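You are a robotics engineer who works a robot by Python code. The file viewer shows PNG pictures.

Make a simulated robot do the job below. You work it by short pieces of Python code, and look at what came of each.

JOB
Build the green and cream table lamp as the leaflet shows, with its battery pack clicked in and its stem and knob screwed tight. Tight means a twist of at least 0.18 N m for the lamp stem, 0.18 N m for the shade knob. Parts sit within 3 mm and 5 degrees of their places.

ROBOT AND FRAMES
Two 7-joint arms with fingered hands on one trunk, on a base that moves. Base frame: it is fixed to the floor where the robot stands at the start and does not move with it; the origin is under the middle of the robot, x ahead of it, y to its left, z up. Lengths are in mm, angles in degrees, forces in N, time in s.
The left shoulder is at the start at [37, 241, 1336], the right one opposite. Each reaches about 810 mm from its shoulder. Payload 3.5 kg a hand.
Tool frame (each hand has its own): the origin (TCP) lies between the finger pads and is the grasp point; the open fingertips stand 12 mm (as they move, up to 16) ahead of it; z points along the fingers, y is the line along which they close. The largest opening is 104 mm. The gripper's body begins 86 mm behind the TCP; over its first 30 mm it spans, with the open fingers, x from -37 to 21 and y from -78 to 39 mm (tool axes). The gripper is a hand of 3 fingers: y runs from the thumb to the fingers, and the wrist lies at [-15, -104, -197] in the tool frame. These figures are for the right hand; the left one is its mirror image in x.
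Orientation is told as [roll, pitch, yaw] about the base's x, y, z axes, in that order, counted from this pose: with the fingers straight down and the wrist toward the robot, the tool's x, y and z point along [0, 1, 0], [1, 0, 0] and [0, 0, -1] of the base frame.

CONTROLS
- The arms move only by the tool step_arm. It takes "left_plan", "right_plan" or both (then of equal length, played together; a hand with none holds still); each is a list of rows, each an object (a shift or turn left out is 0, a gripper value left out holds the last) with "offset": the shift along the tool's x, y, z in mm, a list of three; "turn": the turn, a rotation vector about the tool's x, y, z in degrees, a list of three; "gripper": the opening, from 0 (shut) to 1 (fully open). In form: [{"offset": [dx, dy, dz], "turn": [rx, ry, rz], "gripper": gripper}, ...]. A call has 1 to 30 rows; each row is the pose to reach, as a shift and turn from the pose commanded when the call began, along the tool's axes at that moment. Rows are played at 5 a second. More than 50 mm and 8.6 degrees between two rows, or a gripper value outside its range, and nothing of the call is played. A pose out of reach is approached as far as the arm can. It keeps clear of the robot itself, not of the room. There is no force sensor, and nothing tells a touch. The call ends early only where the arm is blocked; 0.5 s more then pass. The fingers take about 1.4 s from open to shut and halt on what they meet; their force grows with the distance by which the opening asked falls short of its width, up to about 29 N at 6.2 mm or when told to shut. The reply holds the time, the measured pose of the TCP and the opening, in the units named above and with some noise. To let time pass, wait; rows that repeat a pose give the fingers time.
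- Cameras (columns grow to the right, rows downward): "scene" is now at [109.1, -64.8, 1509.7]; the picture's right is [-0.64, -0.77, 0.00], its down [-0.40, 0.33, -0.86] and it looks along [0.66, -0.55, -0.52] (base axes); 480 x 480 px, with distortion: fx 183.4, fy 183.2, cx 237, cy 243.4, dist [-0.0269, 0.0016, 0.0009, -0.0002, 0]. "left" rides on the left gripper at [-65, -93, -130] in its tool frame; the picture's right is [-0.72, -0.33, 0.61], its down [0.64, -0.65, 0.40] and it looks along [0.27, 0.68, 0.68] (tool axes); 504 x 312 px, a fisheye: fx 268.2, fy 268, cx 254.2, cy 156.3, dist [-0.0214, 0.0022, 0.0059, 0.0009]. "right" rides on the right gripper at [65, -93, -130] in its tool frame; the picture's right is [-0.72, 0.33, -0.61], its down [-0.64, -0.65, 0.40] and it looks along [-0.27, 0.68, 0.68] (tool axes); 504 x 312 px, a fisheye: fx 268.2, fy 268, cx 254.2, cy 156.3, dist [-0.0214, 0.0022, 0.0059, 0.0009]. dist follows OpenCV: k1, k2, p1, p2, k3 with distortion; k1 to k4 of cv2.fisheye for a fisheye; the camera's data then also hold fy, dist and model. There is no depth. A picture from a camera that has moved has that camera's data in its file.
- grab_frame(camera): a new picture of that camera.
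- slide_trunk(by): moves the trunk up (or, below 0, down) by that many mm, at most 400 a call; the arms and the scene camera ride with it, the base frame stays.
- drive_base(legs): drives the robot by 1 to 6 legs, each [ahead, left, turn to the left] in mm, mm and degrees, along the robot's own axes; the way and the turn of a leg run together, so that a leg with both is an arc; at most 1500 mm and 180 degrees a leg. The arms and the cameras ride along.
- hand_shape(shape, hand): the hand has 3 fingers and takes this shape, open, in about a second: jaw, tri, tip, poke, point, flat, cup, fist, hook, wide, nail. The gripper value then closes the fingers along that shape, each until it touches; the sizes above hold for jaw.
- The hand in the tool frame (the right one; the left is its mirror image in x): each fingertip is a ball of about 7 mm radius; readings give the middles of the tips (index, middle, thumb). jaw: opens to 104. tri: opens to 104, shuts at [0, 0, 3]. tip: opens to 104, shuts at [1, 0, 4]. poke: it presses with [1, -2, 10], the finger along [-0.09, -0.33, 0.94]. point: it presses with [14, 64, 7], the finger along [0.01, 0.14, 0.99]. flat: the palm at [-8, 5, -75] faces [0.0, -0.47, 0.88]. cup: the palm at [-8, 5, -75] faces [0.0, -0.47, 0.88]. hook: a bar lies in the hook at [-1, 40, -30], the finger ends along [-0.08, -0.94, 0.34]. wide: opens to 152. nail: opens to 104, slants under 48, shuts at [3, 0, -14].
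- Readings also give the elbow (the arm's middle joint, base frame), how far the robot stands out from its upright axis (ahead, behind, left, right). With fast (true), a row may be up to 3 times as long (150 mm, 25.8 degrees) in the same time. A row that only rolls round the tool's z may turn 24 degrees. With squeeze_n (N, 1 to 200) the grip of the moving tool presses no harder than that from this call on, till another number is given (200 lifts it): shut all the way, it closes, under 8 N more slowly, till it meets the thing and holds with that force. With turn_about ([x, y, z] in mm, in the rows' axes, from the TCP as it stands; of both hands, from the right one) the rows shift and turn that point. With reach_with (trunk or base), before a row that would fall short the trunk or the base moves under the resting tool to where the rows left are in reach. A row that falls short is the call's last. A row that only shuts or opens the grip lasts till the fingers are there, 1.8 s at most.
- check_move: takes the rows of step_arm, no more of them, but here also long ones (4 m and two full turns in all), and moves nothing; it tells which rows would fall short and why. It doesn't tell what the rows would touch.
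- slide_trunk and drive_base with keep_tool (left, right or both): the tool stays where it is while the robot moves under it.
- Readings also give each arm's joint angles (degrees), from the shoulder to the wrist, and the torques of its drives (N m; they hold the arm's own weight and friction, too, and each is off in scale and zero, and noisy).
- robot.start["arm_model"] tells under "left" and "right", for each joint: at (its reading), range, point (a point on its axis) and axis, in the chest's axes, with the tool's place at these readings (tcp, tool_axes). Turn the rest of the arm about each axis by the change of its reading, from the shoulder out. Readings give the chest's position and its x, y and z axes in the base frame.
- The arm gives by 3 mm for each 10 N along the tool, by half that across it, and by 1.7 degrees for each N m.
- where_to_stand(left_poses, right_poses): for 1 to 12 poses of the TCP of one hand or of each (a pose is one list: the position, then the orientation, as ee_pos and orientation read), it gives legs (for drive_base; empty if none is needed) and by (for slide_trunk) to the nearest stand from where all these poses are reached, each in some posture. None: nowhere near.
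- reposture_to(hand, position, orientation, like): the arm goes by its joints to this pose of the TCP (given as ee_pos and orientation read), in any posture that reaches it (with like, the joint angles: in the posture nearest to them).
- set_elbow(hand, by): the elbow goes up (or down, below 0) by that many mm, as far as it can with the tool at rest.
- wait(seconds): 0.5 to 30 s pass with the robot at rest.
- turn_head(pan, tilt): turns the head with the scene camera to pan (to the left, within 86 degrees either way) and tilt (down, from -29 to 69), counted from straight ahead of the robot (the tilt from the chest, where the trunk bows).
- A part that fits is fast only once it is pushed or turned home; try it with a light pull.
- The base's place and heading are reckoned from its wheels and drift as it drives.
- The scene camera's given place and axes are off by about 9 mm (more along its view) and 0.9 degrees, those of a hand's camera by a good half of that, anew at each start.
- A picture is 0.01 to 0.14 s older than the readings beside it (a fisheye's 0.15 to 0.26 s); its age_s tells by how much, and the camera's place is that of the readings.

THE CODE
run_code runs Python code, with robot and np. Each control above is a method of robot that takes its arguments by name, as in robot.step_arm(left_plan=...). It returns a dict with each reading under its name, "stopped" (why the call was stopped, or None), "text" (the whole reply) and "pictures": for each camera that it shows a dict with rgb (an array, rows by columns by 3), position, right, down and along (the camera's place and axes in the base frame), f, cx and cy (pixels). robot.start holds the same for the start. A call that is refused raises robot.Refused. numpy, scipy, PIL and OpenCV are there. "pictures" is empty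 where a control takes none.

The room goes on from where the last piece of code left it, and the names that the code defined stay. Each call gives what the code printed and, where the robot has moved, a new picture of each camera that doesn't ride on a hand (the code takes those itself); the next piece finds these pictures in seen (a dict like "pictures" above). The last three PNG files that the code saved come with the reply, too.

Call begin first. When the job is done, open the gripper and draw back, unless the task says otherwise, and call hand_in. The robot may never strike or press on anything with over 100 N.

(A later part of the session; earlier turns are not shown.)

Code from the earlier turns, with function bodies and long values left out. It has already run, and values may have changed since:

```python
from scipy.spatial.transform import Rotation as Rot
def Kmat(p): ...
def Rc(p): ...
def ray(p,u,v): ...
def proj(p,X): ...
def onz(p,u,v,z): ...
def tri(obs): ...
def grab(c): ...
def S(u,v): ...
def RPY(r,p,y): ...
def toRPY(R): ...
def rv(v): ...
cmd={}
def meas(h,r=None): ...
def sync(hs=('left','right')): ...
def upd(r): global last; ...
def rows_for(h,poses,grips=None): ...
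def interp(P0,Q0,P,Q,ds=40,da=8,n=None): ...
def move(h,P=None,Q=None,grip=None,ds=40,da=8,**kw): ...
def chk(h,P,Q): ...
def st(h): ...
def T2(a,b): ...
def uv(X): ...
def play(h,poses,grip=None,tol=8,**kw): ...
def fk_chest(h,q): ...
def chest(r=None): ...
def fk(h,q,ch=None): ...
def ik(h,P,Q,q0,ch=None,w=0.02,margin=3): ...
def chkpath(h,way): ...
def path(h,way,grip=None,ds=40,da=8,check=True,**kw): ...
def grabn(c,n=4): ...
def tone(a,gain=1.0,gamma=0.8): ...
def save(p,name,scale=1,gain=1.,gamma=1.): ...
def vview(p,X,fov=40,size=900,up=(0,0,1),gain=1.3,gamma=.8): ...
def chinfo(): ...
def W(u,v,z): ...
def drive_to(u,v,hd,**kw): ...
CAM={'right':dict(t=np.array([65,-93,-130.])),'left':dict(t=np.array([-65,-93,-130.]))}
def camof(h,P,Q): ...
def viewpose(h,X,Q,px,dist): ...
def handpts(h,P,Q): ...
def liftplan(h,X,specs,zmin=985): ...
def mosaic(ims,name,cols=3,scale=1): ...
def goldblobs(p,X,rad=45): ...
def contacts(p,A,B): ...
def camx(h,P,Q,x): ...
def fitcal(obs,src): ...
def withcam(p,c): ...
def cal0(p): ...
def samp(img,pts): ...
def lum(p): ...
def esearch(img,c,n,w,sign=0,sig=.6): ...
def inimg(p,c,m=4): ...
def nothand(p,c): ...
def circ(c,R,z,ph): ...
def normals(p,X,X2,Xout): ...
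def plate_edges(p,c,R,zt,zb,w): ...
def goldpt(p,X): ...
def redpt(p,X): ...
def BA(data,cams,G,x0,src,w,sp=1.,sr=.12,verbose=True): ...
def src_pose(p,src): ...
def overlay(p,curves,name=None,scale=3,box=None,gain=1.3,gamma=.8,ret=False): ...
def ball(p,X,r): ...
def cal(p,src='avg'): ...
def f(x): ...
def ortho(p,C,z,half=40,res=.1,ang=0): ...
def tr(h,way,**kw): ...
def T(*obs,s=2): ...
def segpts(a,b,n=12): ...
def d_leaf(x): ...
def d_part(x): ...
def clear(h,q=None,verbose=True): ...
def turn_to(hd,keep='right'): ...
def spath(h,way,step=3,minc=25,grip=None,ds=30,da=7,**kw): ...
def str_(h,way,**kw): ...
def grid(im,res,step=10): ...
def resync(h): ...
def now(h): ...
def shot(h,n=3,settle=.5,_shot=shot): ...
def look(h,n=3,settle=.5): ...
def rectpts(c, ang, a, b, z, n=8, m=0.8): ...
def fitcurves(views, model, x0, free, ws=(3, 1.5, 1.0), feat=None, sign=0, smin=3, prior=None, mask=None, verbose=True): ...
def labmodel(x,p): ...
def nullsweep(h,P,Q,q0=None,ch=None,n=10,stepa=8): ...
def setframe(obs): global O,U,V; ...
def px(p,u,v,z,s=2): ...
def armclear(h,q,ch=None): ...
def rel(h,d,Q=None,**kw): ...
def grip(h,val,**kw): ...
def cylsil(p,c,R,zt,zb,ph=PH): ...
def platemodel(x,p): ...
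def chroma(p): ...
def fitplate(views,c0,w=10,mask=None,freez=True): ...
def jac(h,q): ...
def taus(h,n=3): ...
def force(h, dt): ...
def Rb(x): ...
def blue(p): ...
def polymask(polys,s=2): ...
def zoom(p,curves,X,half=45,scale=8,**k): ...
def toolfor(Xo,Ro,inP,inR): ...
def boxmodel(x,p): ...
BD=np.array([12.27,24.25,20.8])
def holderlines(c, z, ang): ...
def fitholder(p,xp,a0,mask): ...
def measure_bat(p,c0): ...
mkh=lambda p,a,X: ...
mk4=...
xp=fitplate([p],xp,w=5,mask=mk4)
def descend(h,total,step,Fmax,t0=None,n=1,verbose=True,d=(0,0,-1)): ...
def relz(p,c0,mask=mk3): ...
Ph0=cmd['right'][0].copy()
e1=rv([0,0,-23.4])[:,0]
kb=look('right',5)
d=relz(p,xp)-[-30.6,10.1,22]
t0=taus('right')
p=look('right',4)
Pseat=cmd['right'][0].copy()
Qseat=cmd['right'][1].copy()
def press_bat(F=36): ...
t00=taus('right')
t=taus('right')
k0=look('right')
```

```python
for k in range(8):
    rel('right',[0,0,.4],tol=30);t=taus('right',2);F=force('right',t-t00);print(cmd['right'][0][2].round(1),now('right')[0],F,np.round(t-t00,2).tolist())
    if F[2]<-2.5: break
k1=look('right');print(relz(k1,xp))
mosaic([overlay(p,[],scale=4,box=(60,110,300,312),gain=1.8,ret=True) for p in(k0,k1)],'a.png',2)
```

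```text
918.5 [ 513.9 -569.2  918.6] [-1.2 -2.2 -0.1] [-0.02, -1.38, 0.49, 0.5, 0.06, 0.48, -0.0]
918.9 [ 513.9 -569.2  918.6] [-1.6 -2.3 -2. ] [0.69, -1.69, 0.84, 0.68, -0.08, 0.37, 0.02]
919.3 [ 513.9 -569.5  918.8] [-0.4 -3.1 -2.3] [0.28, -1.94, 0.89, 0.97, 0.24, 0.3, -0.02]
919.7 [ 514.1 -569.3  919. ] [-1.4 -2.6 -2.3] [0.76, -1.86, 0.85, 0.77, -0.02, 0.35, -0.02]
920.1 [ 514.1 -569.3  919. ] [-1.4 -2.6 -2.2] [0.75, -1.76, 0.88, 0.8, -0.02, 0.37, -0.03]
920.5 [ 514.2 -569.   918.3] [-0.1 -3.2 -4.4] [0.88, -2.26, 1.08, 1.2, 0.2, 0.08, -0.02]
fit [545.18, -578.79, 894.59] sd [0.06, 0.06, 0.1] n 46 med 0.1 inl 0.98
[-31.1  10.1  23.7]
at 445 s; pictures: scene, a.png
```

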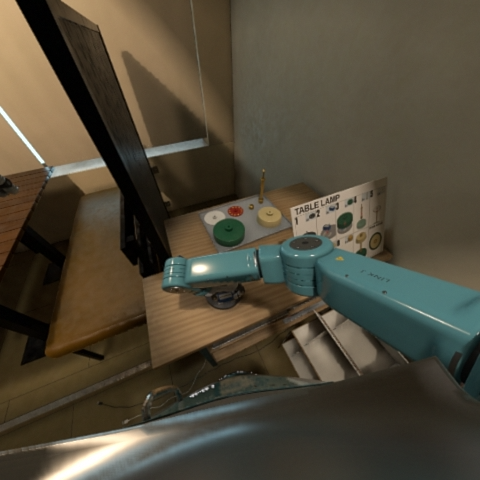

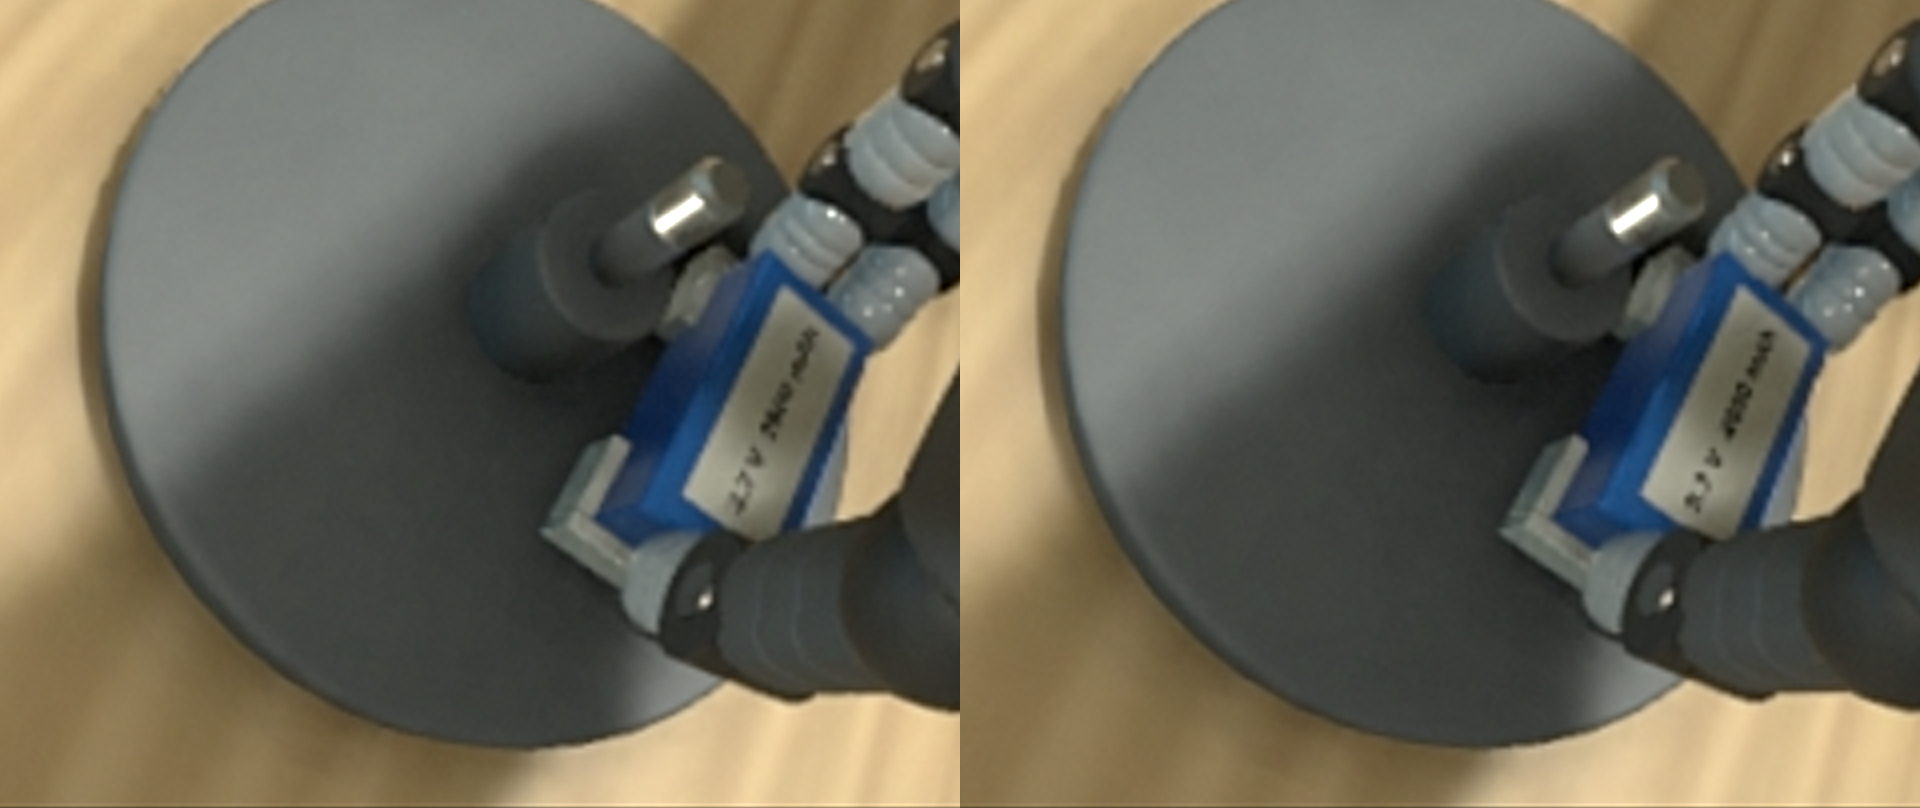

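```python
for k in range(3):
    rel('right',[-.15,-.5,0],tol=30);t=taus('right',2);F=force('right',t-t00);print(now('right')[0],F)
    if abs(F[1])<1: break
k2=look('right');print(relz(k2,xp))
rel('right',[0,0,-2.4]);grip('right',.6);move('right',Pseat+[0,0,22],Qseat,ds=8)
press_bat(34)
rel('right',[0,0,15],grip=.62);p=look('right',5)
xq=fitplate([p],xp,w=5,mask=mk4);hc=xq[:2]+rv([0,0,-23.4])[:2,:2]@[-34,0]
x,ms=fitcurves([p],boxmodel,np.r_[hc,xq[2]+22,0,0,-23.4,BD],[2,5],ws=(3,1.5,1),mask=mk4);print('top over plate',x[2]-xq[2])
overlay(p,[],'a.png',5,(130,130,290,300),gain=1.8)
```

```text
[ 514.2 -569.   918.3] [-0.1 -3.1 -4.3]
[ 514.5 -568.5  918.3] [-1.3 -2.6 -4.7]
[ 514.3 -569.2  918.5] [-0.7 -1.  -6. ]
fit [545.17, -578.62, 894.55] sd [0.06, 0.06, 0.1] n 47 med 0.09 inl 0.98
[-31.    9.7  24. ]
right opening 63.7 [[6.0, 37.8, 3.6], [-11.4, 39.4, 4.3], [0.4, -39.8, 2.6]]
right opening 8.1 [[5.3, 4.9, 2.0], [-10.8, 8.2, 3.0], [0.6, -4.8, 1.1]]
moved 2.0 cmdz 932.1 pos [ 513.9 -566.7  931.6] F [-0.1 -0.1 -0.1] t7 0.02
moved 4.0 cmdz 930.1 pos [ 513.8 -566.9  929.4] F [ 0. -0.  1.] t7 -0.01
moved 6.0 cmdz 928.1 pos [ 513.5 -567.   929.3] F [-0.2  0.1  4.7] t7 -0.05
moved 8.0 cmdz 926.1 pos [ 514.3 -566.6  929.6] F [0.4 0.4 7.7] t7 -0.10
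moved 10.0 cmdz 924.1 pos [ 513.9 -567.3  927. ] F [ 0.4 -0.4  7.2] t7 -0.04
moved 12.0 cmdz 922.1 pos [ 514.3 -566.8  927.5] F [-1.  -0.4 11.8] t7 -0.10
moved 14.0 cmdz 920.1 pos [ 514.9 -567.4  928.3] F [-1.4  0.4 19.1] t7 -0.14
moved 16.0 cmdz 918.1 pos [ 515.  -566.9  928. ] F [-2.2 -0.6 21.8] t7 -0.19
moved 18.0 cmdz 916.1 pos [ 514.9 -567.6  927.6] F [-2.6 -0.7 24.7] t7 -0.19
moved 20.0 cmdz 914.1 pos [ 515.6 -566.7  927.1] F [-4.  -1.1 31.1] t7 -0.25
moved 22.0 cmdz 912.1 pos [ 515.5 -567.2  926.7] F [-2.3  0.3 35.1] t7 -0.32
fit [545.23, -578.55, 895.15] sd [0.06, 0.05, 0.11] n 57 med 0.1 inl 0.93
fit [514.03, -565.05, 917.97, 0.0, 0.0, -23.82, 12.27, 24.25, 20.8] sd [0.09, 0.27] n 54 med 0.2 inl 0.83
top over plate 22.817440719755382
at 472 s; pictures: scene, a.png
```

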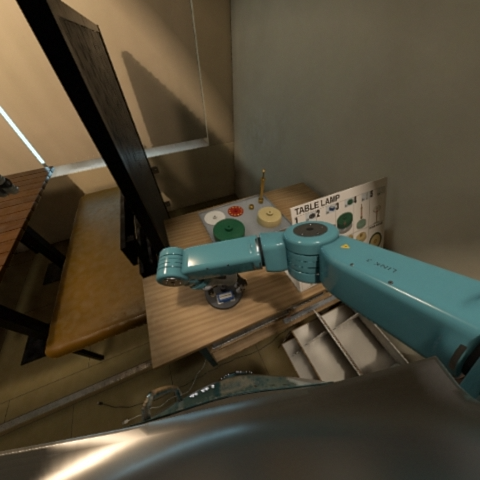

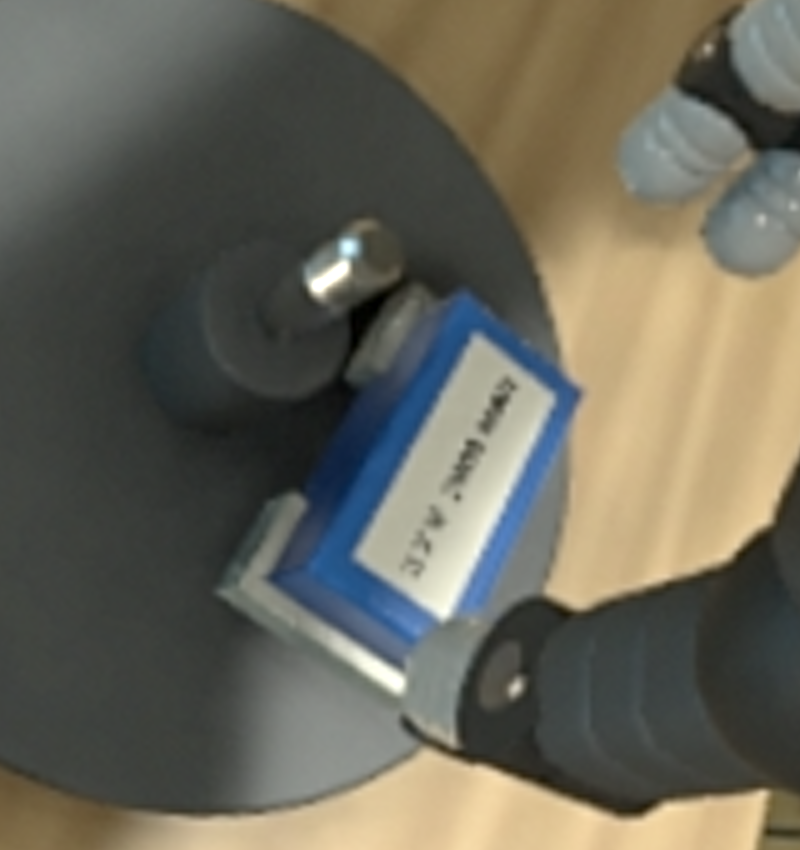

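```python
resync('right')
spath('right',[(W(110,-280,1010),RPY(0,0,-110)),(W(180,-340,1090),RPY(0,0,-70)),(W(260,-400,1100),RPY(0,0,-50))],grip=.62)
turn_to(-2);clear('right');clear('left')
g1=look('right');save(g1,'a.png',2,1.3,.8)
str_('right',[((370,-430,1040),(0,0,-45))]);g2=look('right');save(g2,'b.png',2,1.3,.8);st('right')
```

```text
right clear leaf arm/hand 142 106  partition arm/hand 207 162 tcp [ 259.6 -399.5 1099. ] elbow [ -18.8 -551.1 1362.5] shoulder [-284.8 -407.5 1343.7]
base at [-256.9 -162.6] -0.5
right clear leaf arm/hand 132 116  partition arm/hand 199 154 tcp [ 263.1 -390.3 1100.6] elbow [  58.9 -592.8 1364.3] shoulder [-165.2 -389.2 1353.5]
left clear leaf arm/hand 706 712  partition arm/hand 386 318 tcp [  20.7  225.2 1330.7] elbow [-233.1  374.  1372.9] shoulder [-286.    76.4 1353.5]
right clear leaf arm/hand 81 136  partition arm/hand 204 171 tcp [ 370.5 -430.5 1042.8] elbow [  80.1 -566.5 1342.9] shoulder [-165.2 -389.  1353.2]
right pos [ 725.8 -793.8 1040.4] rpy [ -0.3  -0.1 -45.1] open 63.8 q [  92.3   55.5 -111.8   89.8   49.7  -66.1   94.7] elbow [408.8, -850.2, 1340.7] t 483.9
at 484 s; pictures: scene, a.png, b.png
```

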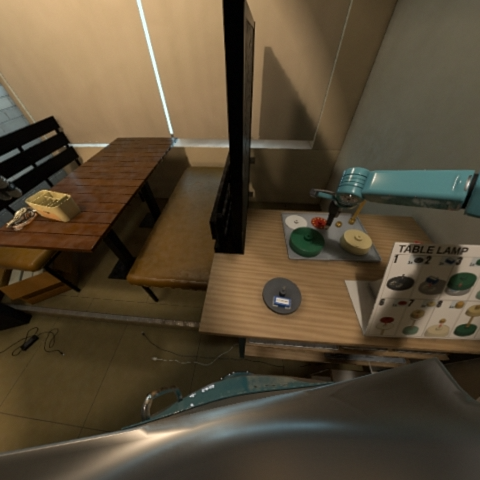

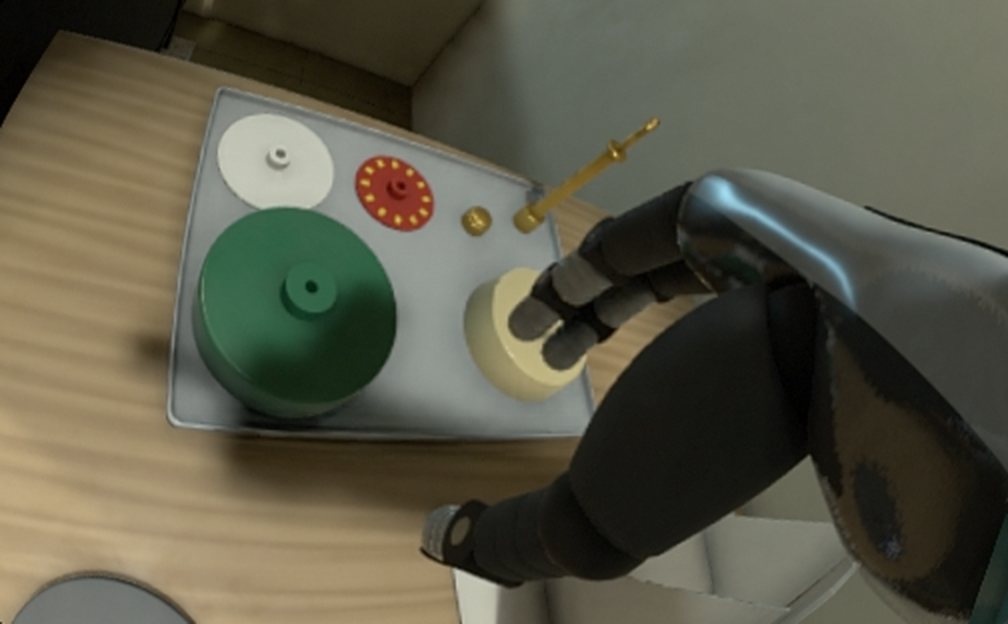

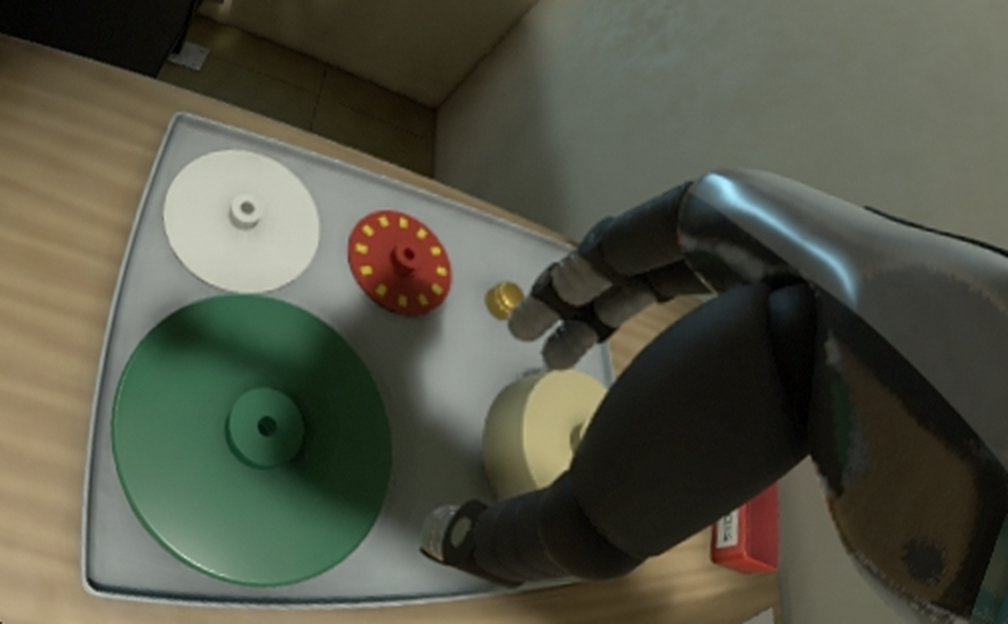

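```python
def revmodel(spec,n=60):
    # spec(x) -> list of (R_top,z_top,R_bot,z_bot); a plain circle has top == bot. x[:5] = centre, tilt
    ph=np.linspace(0,2*np.pi,n,endpoint=False)
    def model(x,p):
        R=Rot.from_euler('xy',x[3:5],degrees=True).as_matrix();cam=R.T@(p['position']-x[:3]);L=[[],[],[],[]]
        for s in spec(x):
            Rt,zt,Rb_,zb=s[:4];mode=s[4] if len(s)>4 else 'all'
            er=np.c_[np.cos(ph),np.sin(ph)];nz=(Rb_-Rt)/(zt-zb) if zt!=zb else 0
            fa=(er@cam[:2]-Rt)+nz*(cam[2]-zt)>0
            Rr=np.where(fa,Rb_,Rt);z=np.where(fa,zb,zt)
            f=lambda r,a:np.c_[r*np.cos(a),r*np.sin(a),z]@R.T+x[:3]
            L[0].append(f(Rr,ph));L[1].append(f(Rr,ph+.01));L[2].append(f(Rr+.5,ph));L[3].append(np.ones(n,bool) if mode=='all' else (fa if mode=='near' else ~fa))
        return [np.concatenate(a) for a in L]
    return model
Xg,e=T((g1,311,287),(g2,267,425));print(Xg,e)
spath('right',[(np.r_[Xg[:2],1000],RPY(0,0,-45))],grip=.55);g3=look('right');save(g3,'b.png',2,1.3,.8)
# x: centre of hub top, tilt, R, dz top, dz bottom, Rhub, rhole
gm=revmodel(lambda x:[(x[5],x[6],x[5],x[7]),(x[8],0,x[8],0),(x[9],0,x[9],0)])
mk62=polymask([[(500,320),(525,280),(580,220),(720,160),(1008,160),(1008,624),(500,600),(412,560),(415,510),(470,490),(560,470),(590,380),(540,375)]])
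xg,ms=fitcurves([g1,g2,g3],gm,[*Xg,0,0,70,-13,-54,17,4.5],[0,1,2,5,6,7,8,9],ws=(4,2.5,1.5,1),mask=mk62,smin=1.5)
mosaic([zoom(p,[gm(xg,p)[0]],xg[:3]-[0,0,15],100,3,gain=1.8) for p in(g1,g2,g3)],'a.png',3)
```

```text
[ 751.1 -752.3  935.6] [array([0., 0.]), array([-0., -0.])]
right clear leaf arm/hand 72 175  partition arm/hand 156 125 tcp [ 385.1 -384.3 1001.2] elbow [ 105.2 -521.1 1318.1] shoulder [-165.4 -389.3 1353.2]
fit [749.85, -750.83, 940.08, 0.0, 0.0, 68.61, -16.48, -55.39, 16.79, 4.27] sd [0.04, 0.06, 0.18, 0.08, 0.17, 0.47, 0.03, 0.03] n 517 med 0.22 inl 0.78
at 485 s; pictures: scene, b.png, a.png
```

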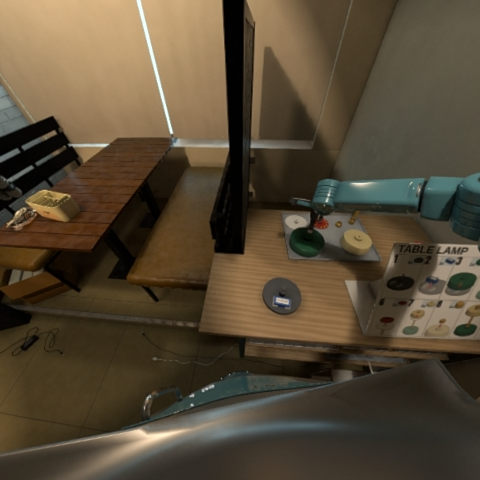

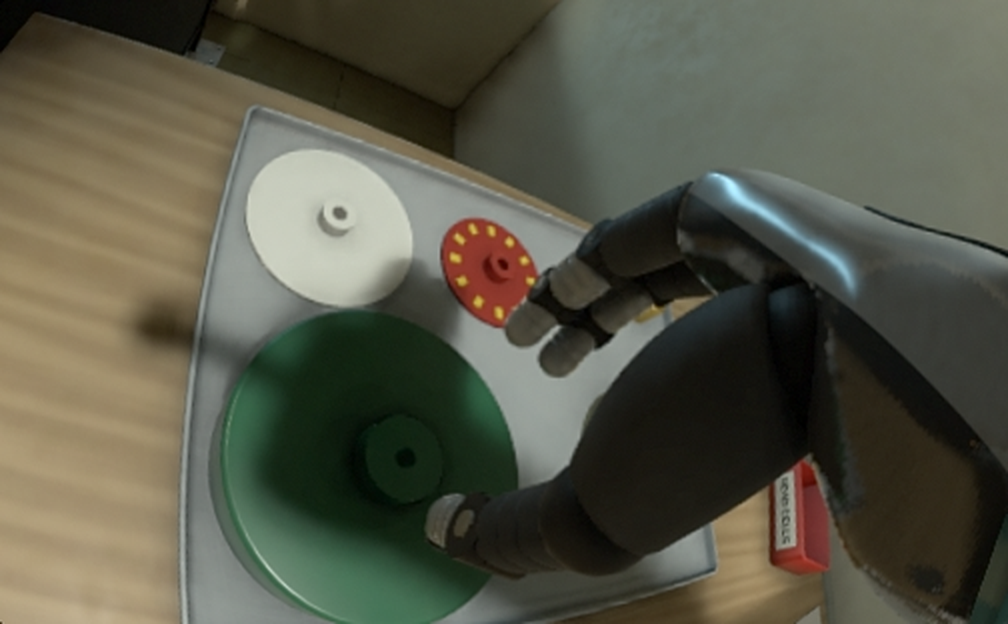

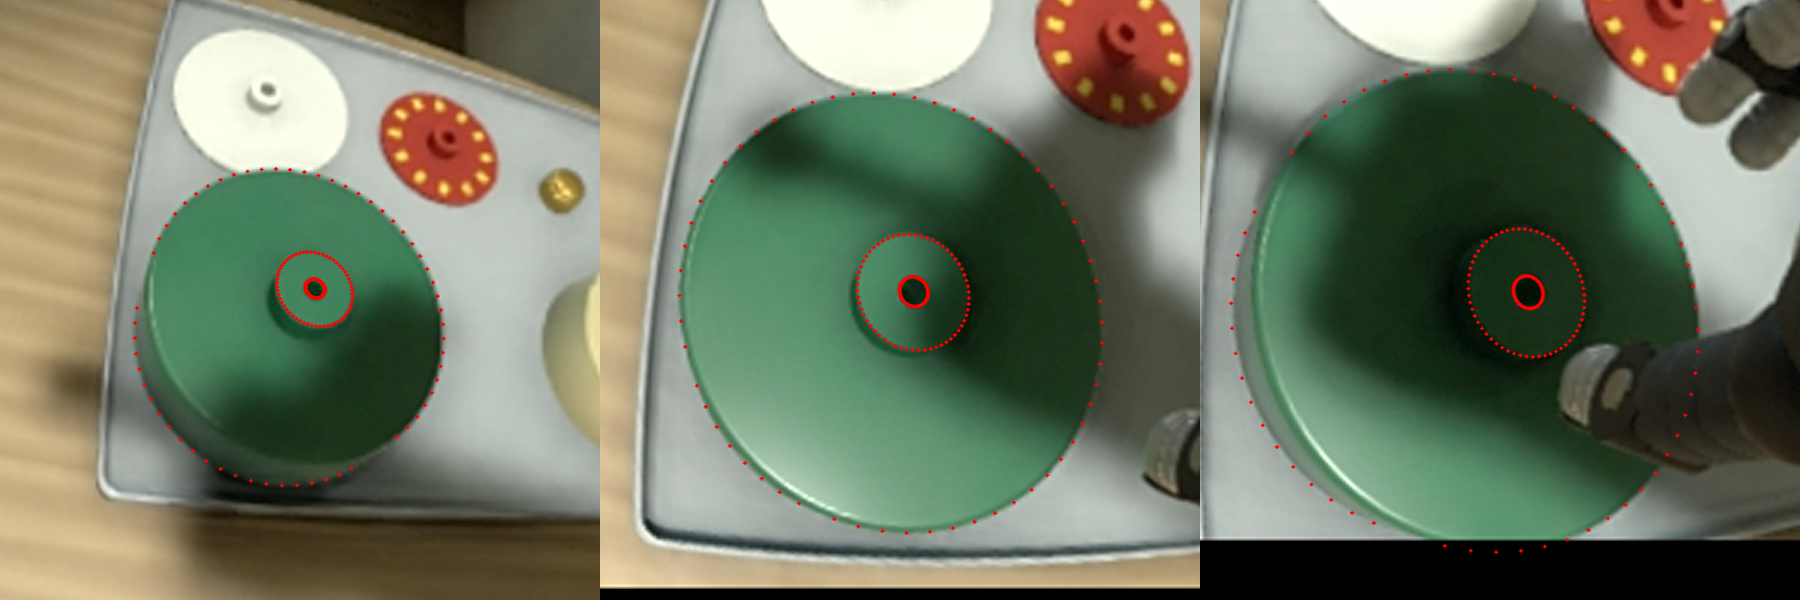

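```python
XG=xg.copy()
def corr(h,p,Ptgt,Qtgt=None,**kw):
    # move so that the measured pose p['pose'] becomes the target
    P,Q=p['pose'];Pc,Qc=cmd[h]
    Qn=Qc if Qtgt is None else Qtgt@Q.T@Qc
    return move(h,Pc+np.array(Ptgt)-P,Qn,**kw)
Qg=RPY(0,0,-45);gt=np.array([-2,0,0.])
corr('right',g3,np.r_[XG[:2],960]-Qg@gt,Qg,ds=15,grip=.44);p=look('right')
mk44=polymask([[(490,340),(520,300),(580,220),(720,160),(1008,160),(1008,624),(500,590),(425,540),(428,480),(470,470),(560,460),(580,400),(530,395)]])
x,ms=fitcurves([p],gm,XG,[0,1,2],ws=(4,2.5,1.5,1),mask=mk44,smin=1.5)
overlay(p,[gm(x,p)[0]],'a.png',2,gain=1.8);print(p['tips'],p['pose'][0]);clear('right')
```

```text
fit [750.56, -751.18, 939.22, 0.0, 0.0, 68.61, -16.48, -55.39, 16.79, 4.27] sd [0.05, 0.09, 0.14] n 129 med 0.25 inl 0.84
[[  5.8  30.4   3.8]
 [-11.2  30.2   4.2]
 [  0.1 -29.5   3.3]] [ 751.9 -747.9  960.3]
right clear leaf arm/hand 55 175  partition arm/hand 152 121 tcp [ 384.  -378.5  961.4] elbow [ 108.6 -506.2 1298.6] shoulder [-165.3 -389.2 1354. ]
at 487 s; pictures: scene, a.png
```

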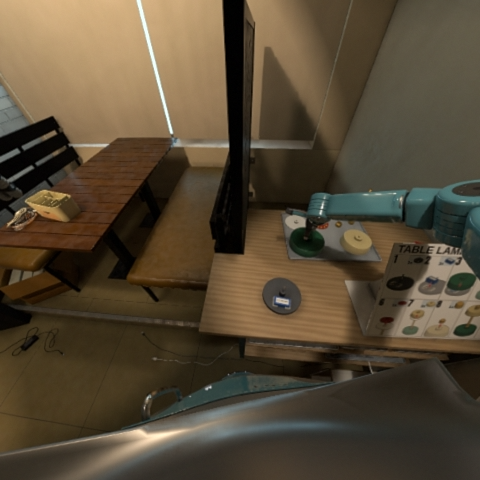

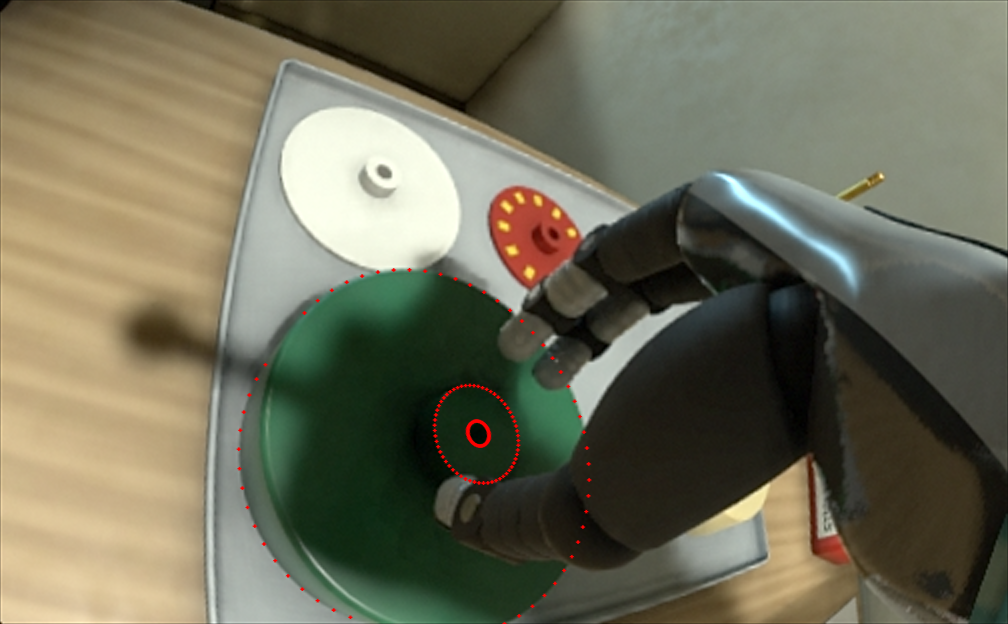

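```python
corr('right',p,np.r_[x[:2],943]-Qg@gt,ds=8)
t0=taus('right');descend('right',10,1.5,1.5,t0)
rel('right',[0,0,1.8]);g4=look('right');t0=taus('right')
grip('right',0,squeeze_n=25);g5=look('right');print(g5['tips'],force('right',g5['tau']-t0))
rel('right',[0,0,6],ds=3);t=taus('right');print('weight',force('right',t-t0))
rel('right',[0,0,60],ds=12);g6=look('right',5);print(g6['tips'],g6['open']);clear('right')
mosaic([overlay(p,[],scale=3,box=(90,100,330,312),gain=2,ret=True) for p in(g4,g5,g6)],'a.png',3)
```

```text
moved 1.5 cmdz 940.4 pos [ 750.9 -750.2  941.3] F [ 0.3 -0.1 -0.4] t7 -0.00
moved 3.0 cmdz 938.9 pos [ 751.  -750.6  940.2] F [ 0.2 -0.  -0.2] t7 -0.00
moved 4.5 cmdz 937.4 pos [ 751.1 -749.3  939.4] F [ 0.3  0.  -0.2] t7 0.01
moved 6.0 cmdz 935.9 pos [ 751.2 -749.9  937.4] F [ 0.1 -0.  -0. ] t7 -0.00
moved 7.5 cmdz 934.4 pos [ 751.8 -750.3  935.8] F [ 0.2 -0.4  2.2] t7 -0.02
right opening 27.5 [[5.8, 20.1, 4.4], [-11.0, 20.0, 3.1], [0.1, -21.8, 2.8]]
[[  5.9  19.5   3.8]
 [-11.7  19.    4.4]
 [  1.1 -20.8   2.5]] [ 0.  -0.3 -0.6]
weight [-0.  -0.1 -1.4]
[[  6.1  20.1   4.1]
 [-11.3  18.9   4.4]
 [  1.4 -19.9   3. ]] 22.8
right clear leaf arm/hand 75 178  partition arm/hand 154 122 tcp [ 383.5 -380.4 1003.1] elbow [ 105.6 -520.9 1319.5] shoulder [-165.1 -389.2 1353.7]
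at 503 s; pictures: scene
```

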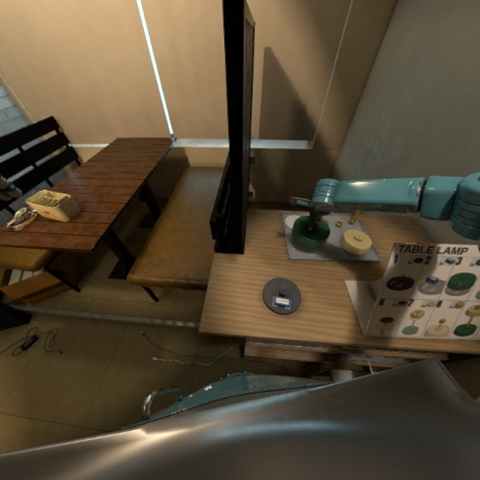

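```python
mkg=polymask([[(485,360),(510,310),(580,230),(720,160),(1008,160),(1008,624),(500,590),(425,530),(428,465),(470,435),(560,440),(575,410),(520,405)]])
ims=[]
def intool(p,x):
    P,Q=p['pose'];n=Q.T@Rot.from_euler('xy',x[3:5],degrees=True).as_matrix()[:,2];return Q.T@(x[:3]-P),n
for p in(g4,g5,g6):
    P,Q=p['pose'];x0=np.r_[P+Q@[-2,0,-2.5],0,0,XG[5:]]
    x,ms=fitcurves([p],gm,x0,[0,1,2],ws=(3,1.5),mask=mkg,smin=1.2,verbose=False)
    x,ms=fitcurves([p],gm,x,[0,1,2,3,4],ws=(1.5,1),mask=mkg,smin=1.2);print(intool(p,x)[0],np.round(intool(p,x)[1],3).tolist())
    ims.append(overlay(p,[gm(x,p)[0],ms[0]],scale=4,box=(110,100,330,312),gain=2,ret=True))
mosaic([ims[0],ims[2]],'a.png',2)
```

```text
fit [749.77, -751.3, 939.16, -0.36, -0.31, 68.61, -16.48, -55.39, 16.79, 4.27] sd [0.05, 0.11, 0.12, 0.13, 0.1] n 105 med 0.19 inl 0.93
[-2.3 -0.2 -2.1] [0.003, -0.012, -1.0]
fit [749.78, -750.7, 939.26, -0.45, -0.37, 68.61, -16.48, -55.39, 16.79, 4.27] sd [0.05, 0.11, 0.13, 0.12, 0.1] n 107 med 0.18 inl 0.81
[-1.8 -0.8 -2.2] [0.003, -0.012, -1.0]
fit [749.61, -749.94, 1004.7, 0.61, -0.53, 68.61, -16.48, -55.39, 16.79, 4.27] sd [0.04, 0.13, 0.16, 0.15, 0.12] n 105 med 0.17 inl 0.91
[-1.4 -0.6 -2.1] [-0.01, -0.002, -1.0]
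at 503 s; pictures: a.png
```

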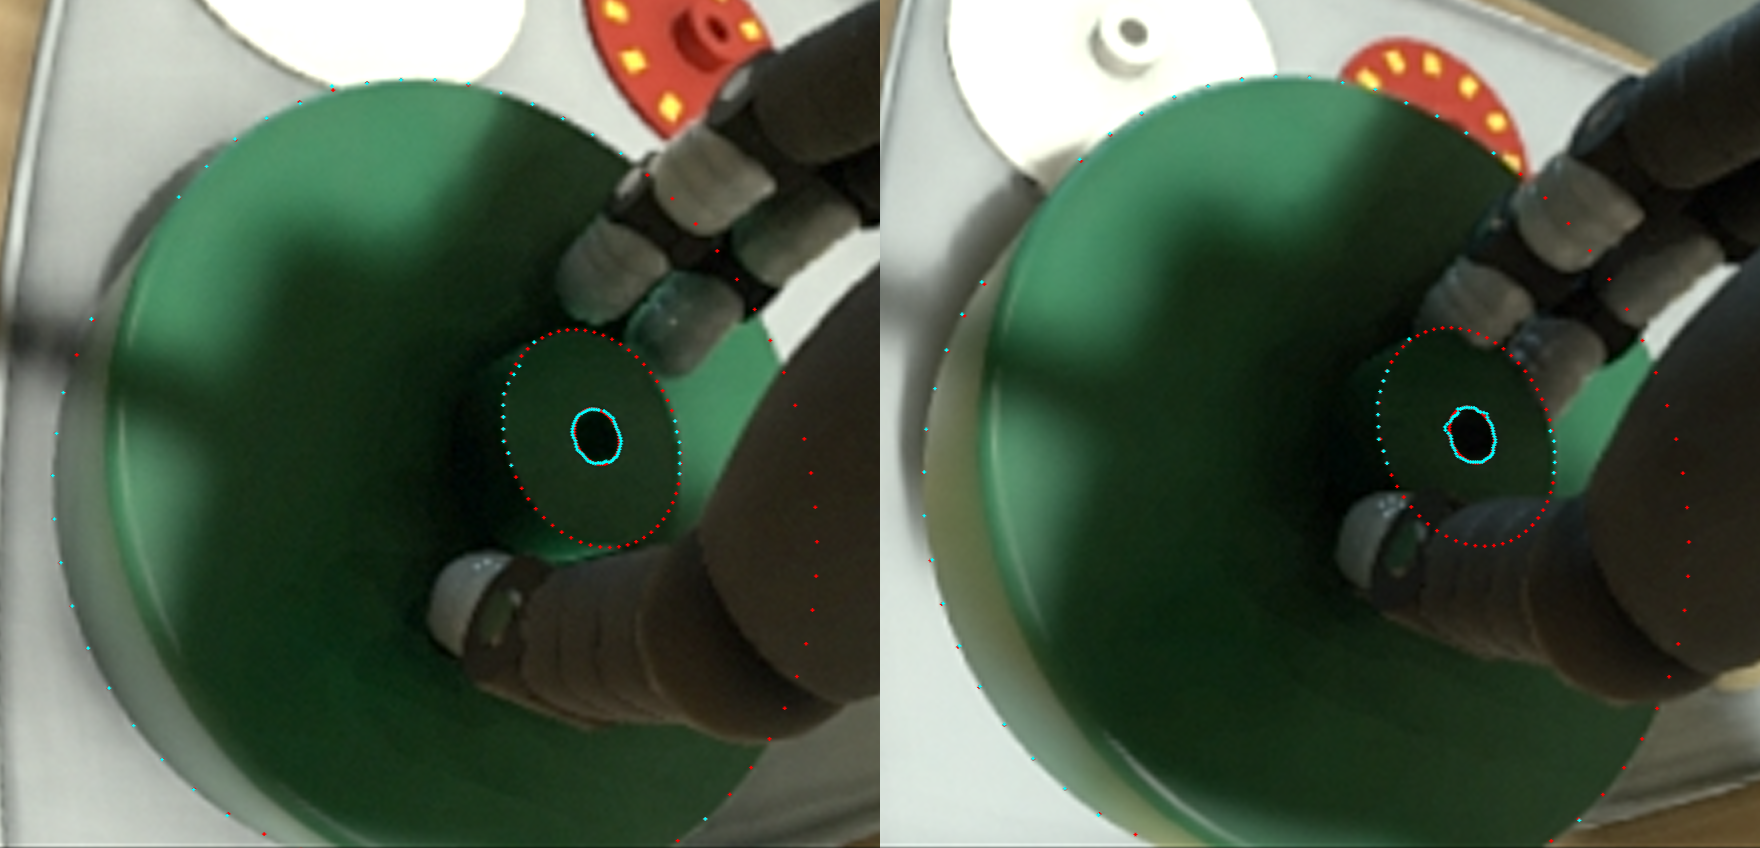

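```python
inG=np.array([-1.4,-.6,-2.1]);
str_('right',[((330,-380,1090),(0,0,-40)),((230,-340,1090),(0,0,-20))])
turn_to(-30);clear('right');clear('left');st('right');st('left')
Xt=W(137,-271,925)
for o,pxl,d in [((0,-30,-80),(410,170),230),((0,-30,-70),(420,170),230),((10,-30,-70),(420,150),230),((20,-20,-70),(400,150),230),((20,-25,-60),(410,150),230),((0,-20,-70),(420,130),230)]:
    Q=RPY(*o);P=viewpose('left',Xt,Q,pxl,d);hp=np.array([uv(x) for x in handpts('left',P,Q)])
    print(o,'tcp',hp[3],'cam',hp[6],'wrist',hp[7],'knuckle',hp[4],'thumb',hp[5])
```

```text
right clear leaf arm/hand 134 146  partition arm/hand 228 184 tcp [ 231.1 -339.5 1092.4] elbow [  47.3 -605.  1359.4] shoulder [-164.9 -388.8 1354.2]
base at [-261.3 -165.7] -30.6
right clear leaf arm/hand 146 142  partition arm/hand 232 189 tcp [ 229.4 -344.1 1091.2] elbow [ -33.9 -570.1 1360.8] shoulder [-289.2 -407.  1357.1]
left clear leaf arm/hand 627 534  partition arm/hand 190 51 tcp [ 177.7   33.9 1330.2] elbow [  29.9  290.1 1373.9] shoulder [-163.1   57.2 1357. ]
right pos [ 612.6 -672.1 1090.3] rpy [  0.   -0.1 -20.1] open 22.2 q [  94.5   22.6 -105.8   98.5   52.1  -63.2   79.4] elbow [299.3, -822.0, 1359.6] t 510.5
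left pos [ 661.6 -293.9 1328. ] rpy [ -0.2  -0.2 -21. ] open 103.5 q [  91.    69.6  -47.1  131.2   81.7 -107.7   63.1] elbow [585.8, -6.1, 1371.7] t 510.5
(0, -30, -80) tcp [ 212.2 -201.1 1002.4] cam [  91.3  -97.2 1068.5] wrist [ 145.4  -24.2 1121. ] knuckle [ 227.4 -233.4 1080.7] thumb [ 174.3 -120.7 1020.4]
(0, -30, -70) tcp [ 206.8 -189.  1006.1] cam [  69.8 -107.6 1072.2] wrist [ 110.3  -26.3 1124.8] knuckle [ 227.4 -218.1 1084.4] thumb [ 155.5 -116.4 1024.1]
(10, -30, -70) tcp [ 193.9 -179.1 1011.5] cam [  43.1 -115.6 1066.1] wrist [  69.4  -36.4 1129.8] knuckle [ 207.6 -213.5 1089.2] thumb [ 134.4 -112.9 1028.7]
(20, -20, -70) tcp [ 170.8 -197.7 1022.2] cam [  14.5 -159.2 1084.3] wrist [  33.4  -95.4 1165.5] knuckle [ 185.5 -248.1 1090.3] thumb [ 106.1 -141.5 1052. ]
(20, -25, -60) tcp [ 158.2 -185.6 1023.9] cam [  -5.9 -171.4 1075.2] wrist [  -3.3 -100.4 1152.4] knuckle [ 177.1 -228.4 1096.1] thumb [  83.1 -139.9 1046.3]
(0, -20, -70) tcp [ 223.7 -176.7  989.7] cam [  94.5 -106.5 1080. ] wrist [ 140.7  -33.2 1139.2] knuckle [ 251.8 -216.5 1060.6] thumb [ 175.  -107.8 1022.8]
at 510 s; pictures: scene
```

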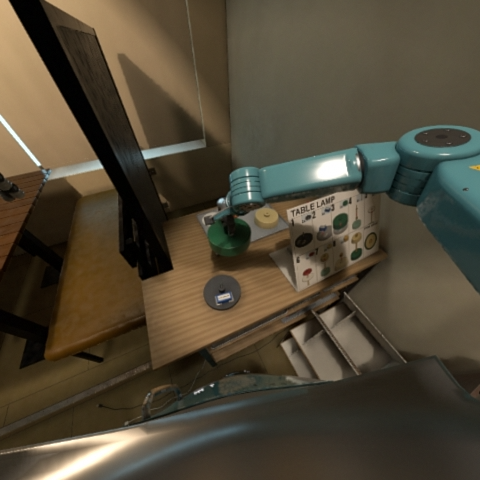

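```python
def camplan(h,camuv,o,X):
    Q=RPY(*o);P=W(*camuv)-Q@CAM[h]['t'];c=camof(h,P,Q);hp=np.array([uv(x) for x in handpts(h,P,Q)])
    print(camuv,o,'px',proj(c,X).round().tolist(),'tcp',hp[3],'wrist',hp[7],'knuckle',hp[4],'thumbbase',hp[5]);return P,Q
Xs=[W(137,-271,945),W(137,-271,890),W(70,-290,890),W(200,-240,960)]
for cu,o in [((50,-70,1000),(0,-35,-65)),((60,-70,1010),(0,-30,-70)),((60,-80,1000),(10,-35,-65)),((60,-80,1010),(-10,-35,-70))]:
    P,Q=camplan('left',cu,o,Xs);print(chkpath('left',[(W(190,-60,1200),RPY(0,-5,-40)),(P+[0,0,80],Q),(P,Q)]))
```

```text
(50, -70, 1000) (0, -35, -65) px [[379.0, 74.0], [415.0, 125.0], [477.0, 84.0], [304.0, 112.0]] tcp [ 197.  -143.1  946.9] wrist [  80.4   17.9 1048.6] knuckle [ 215.5 -165.  1028. ] thumbbase [138.8 -74.3 957. ]
every row is in reach
(60, -70, 1010) (0, -30, -70) px [[363.0, 74.0], [397.0, 123.0], [459.0, 82.0], [287.0, 113.0]] tcp [ 197.  -151.4  943.9] wrist [ 100.5   11.3 1062.5] knuckle [ 217.6 -180.5 1022.2] thumbbase [145.8 -78.8 961.9]
every row is in reach
(60, -80, 1000) (10, -35, -65) px [[405.0, 41.0], [448.0, 92.0], [509.0, 41.0], [331.0, 90.0]] tcp [ 218.5 -133.4  957.7] wrist [  75.9    5.2 1059.1] knuckle [ 230.7 -161.2 1038.2] thumbbase [152.7 -71.7 967.1]
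every row is in reach
(60, -80, 1010) (-10, -35, -70) px [[352.0, 125.0], [381.0, 179.0], [450.0, 142.0], [269.0, 156.0]] tcp [ 183.9 -183.6  949.2] wrist [ 111.4    3.9 1046.4] knuckle [ 207.8 -202.4 1029.7] thumbbase [ 140.7 -104.4  958.6]
every row is in reach
at 510 s; pictures: scene
```

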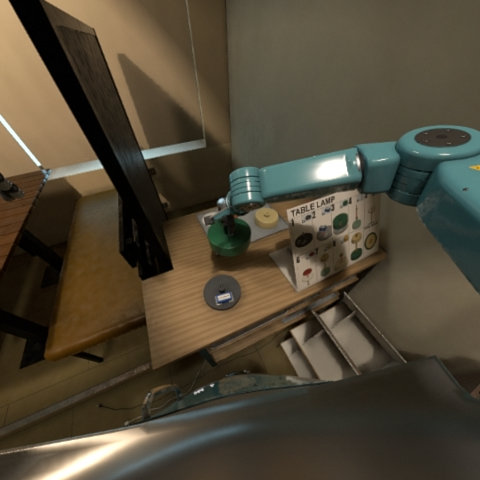

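```python
resync('left');resync('right')
LV=camplan('left',(45,-65,1000),(0,-35,-65),Xs)
move('left',grip=.05)
spath('left',[(W(190,-60,1200),RPY(0,-5,-40)),(LV[0]+[0,0,80],LV[1]),LV],minc=10)
l1=look('left',5);save(l1,'a.png',2,1.3,.8)
nomask=lambda p,a,X:np.ones(len(a),bool)
xpl=fitplate([l1],W(137,-271,0),w=12,mask=nomask)
str_('right',[((200,-340,1040),(0,0,-10))]);r1=look('right',5);save(r1,'b.png',2,1.3,.8)
```

```text
(45, -65, 1000) (0, -35, -65) px [[376.0, 75.0], [411.0, 124.0], [472.0, 83.0], [303.0, 111.0]] tcp [ 192.  -138.1  946.9] wrist [  75.4   22.9 1048.6] knuckle [ 210.5 -160.  1028. ] thumbbase [133.8 -69.3 957. ]
left clear leaf arm/hand 471 296  partition arm/hand 184 66 tcp [ 190.  -136.2  947.9] elbow [ -58.7  251.5 1148.2] shoulder [-163.9   58.4 1356.6]
fit [545.48, -577.45, 895.33] sd [0.09, 0.3, 0.24] n 47 med 0.27 inl 0.79
right clear leaf arm/hand 119 134  partition arm/hand 261 178 tcp [ 198.4 -339.7 1041.1] elbow [ -47.7 -585.9 1332. ] shoulder [-290.1 -405.7 1356.5]
at 525 s; pictures: scene, a.png, b.png
```

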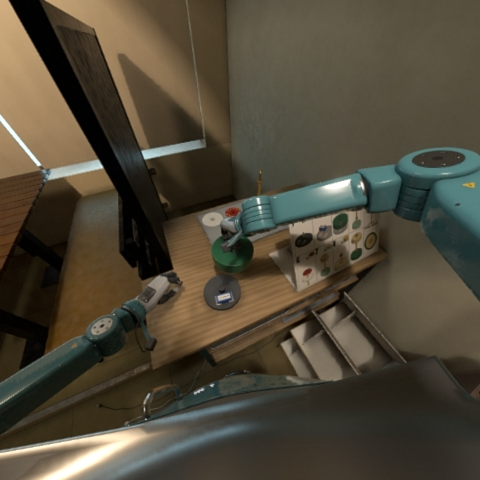

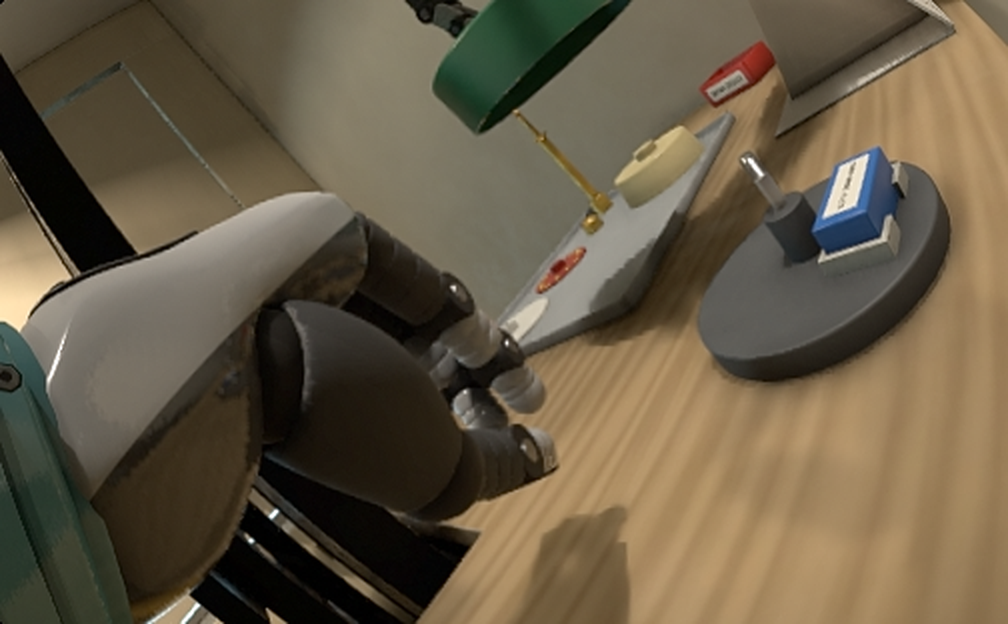

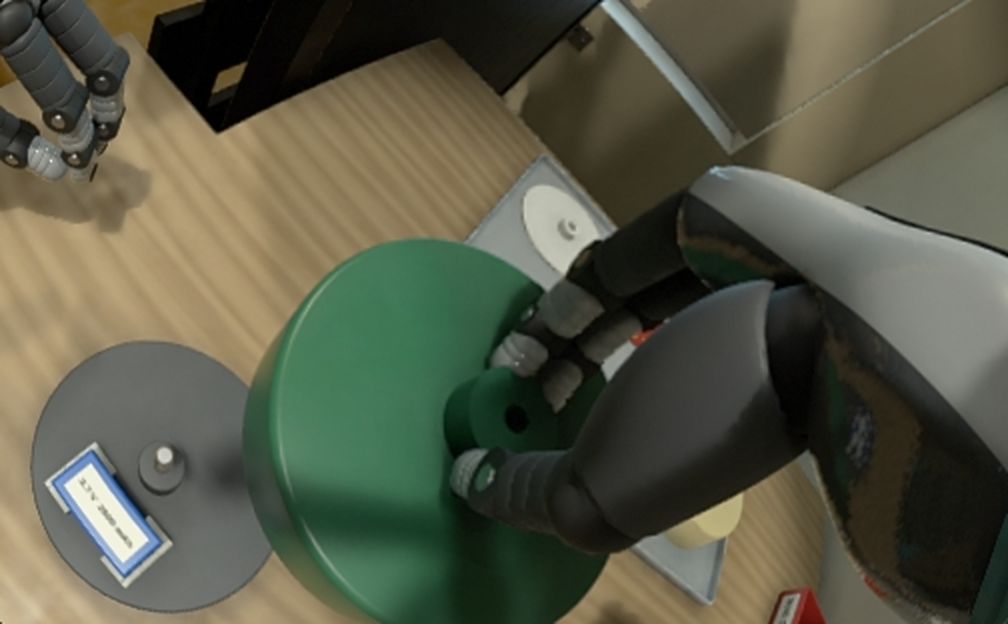

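```python
mkr=polymask([[(235,400),(300,280),(420,225),(1008,160),(1008,624),(290,624),(250,520)]])
xpr=fitplate([r1],xpl,w=5,mask=mkr)
def fitcover(p,free=(0,1,2,3,4),mask=mkg,x0=None):
    if x0 is None: P,Q=p['pose'];x0=np.r_[P+Q@inG,0,0,XG[5:]]
    x,ms=fitcurves([p],gm,x0,[0,1,2],ws=(3,1.5),mask=mask,smin=1.2,verbose=False)
    x,ms=fitcurves([p],gm,x,free,ws=(1.5,1),mask=mask,smin=1.2);return x,ms
x,ms=fitcover(r1);print(intool(r1,x))
sm=revmodel(lambda x:[(x[5],0,x[5],-20,'far')],n=40)
print('stud top',T((l1,748,159),(r1,165,455)))
Qc=RPY(0,0,-10);inG=intool(r1,x)[0]
corr('right',r1,np.r_[xpr[:2],1012]-Qc@inG,Qc,ds=15)
r2=look('right',5);l2=look('left',5);x,ms=fitcover(r2);print(intool(r2,x))
ax=[segpts(np.r_[xpl[:2],890],np.r_[xpl[:2],1020],27)]
overlay(l2,[gm(x,l2)[0][:60],platemodel(xpl,l2)[0]]+ax,'a.png',4,(260,0,504,220),gain=1.6)
```

```text
fit [545.2, -578.5, 894.61] sd [0.05, 0.06, 0.18] n 55 med 0.07 inl 1.0
fit [583.1, -663.32, 1043.77, 0.39, -0.88, 68.61, -16.48, -55.39, 16.79, 4.27] sd [0.1, 0.1, 0.17, 0.16, 0.09] n 108 med 0.18 inl 0.92
(array([-1.6, -1.1, -2.3]), array([-0., -0., -1.]))
stud top (array([ 545.7, -578.9,  946.1]), [array([-0.1,  0. ]), array([-0. ,  0.1])])
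fit [546.51, -576.78, 1010.54, -0.52, -0.92, 68.61, -16.48, -55.39, 16.79, 4.27] sd [0.09, 0.09, 0.13, 0.13, 0.09] n 105 med 0.18 inl 0.95
(array([-0.9, -1.4, -2.5]), array([ 0., -0., -1.]))
at 528 s; pictures: scene, a.png
```

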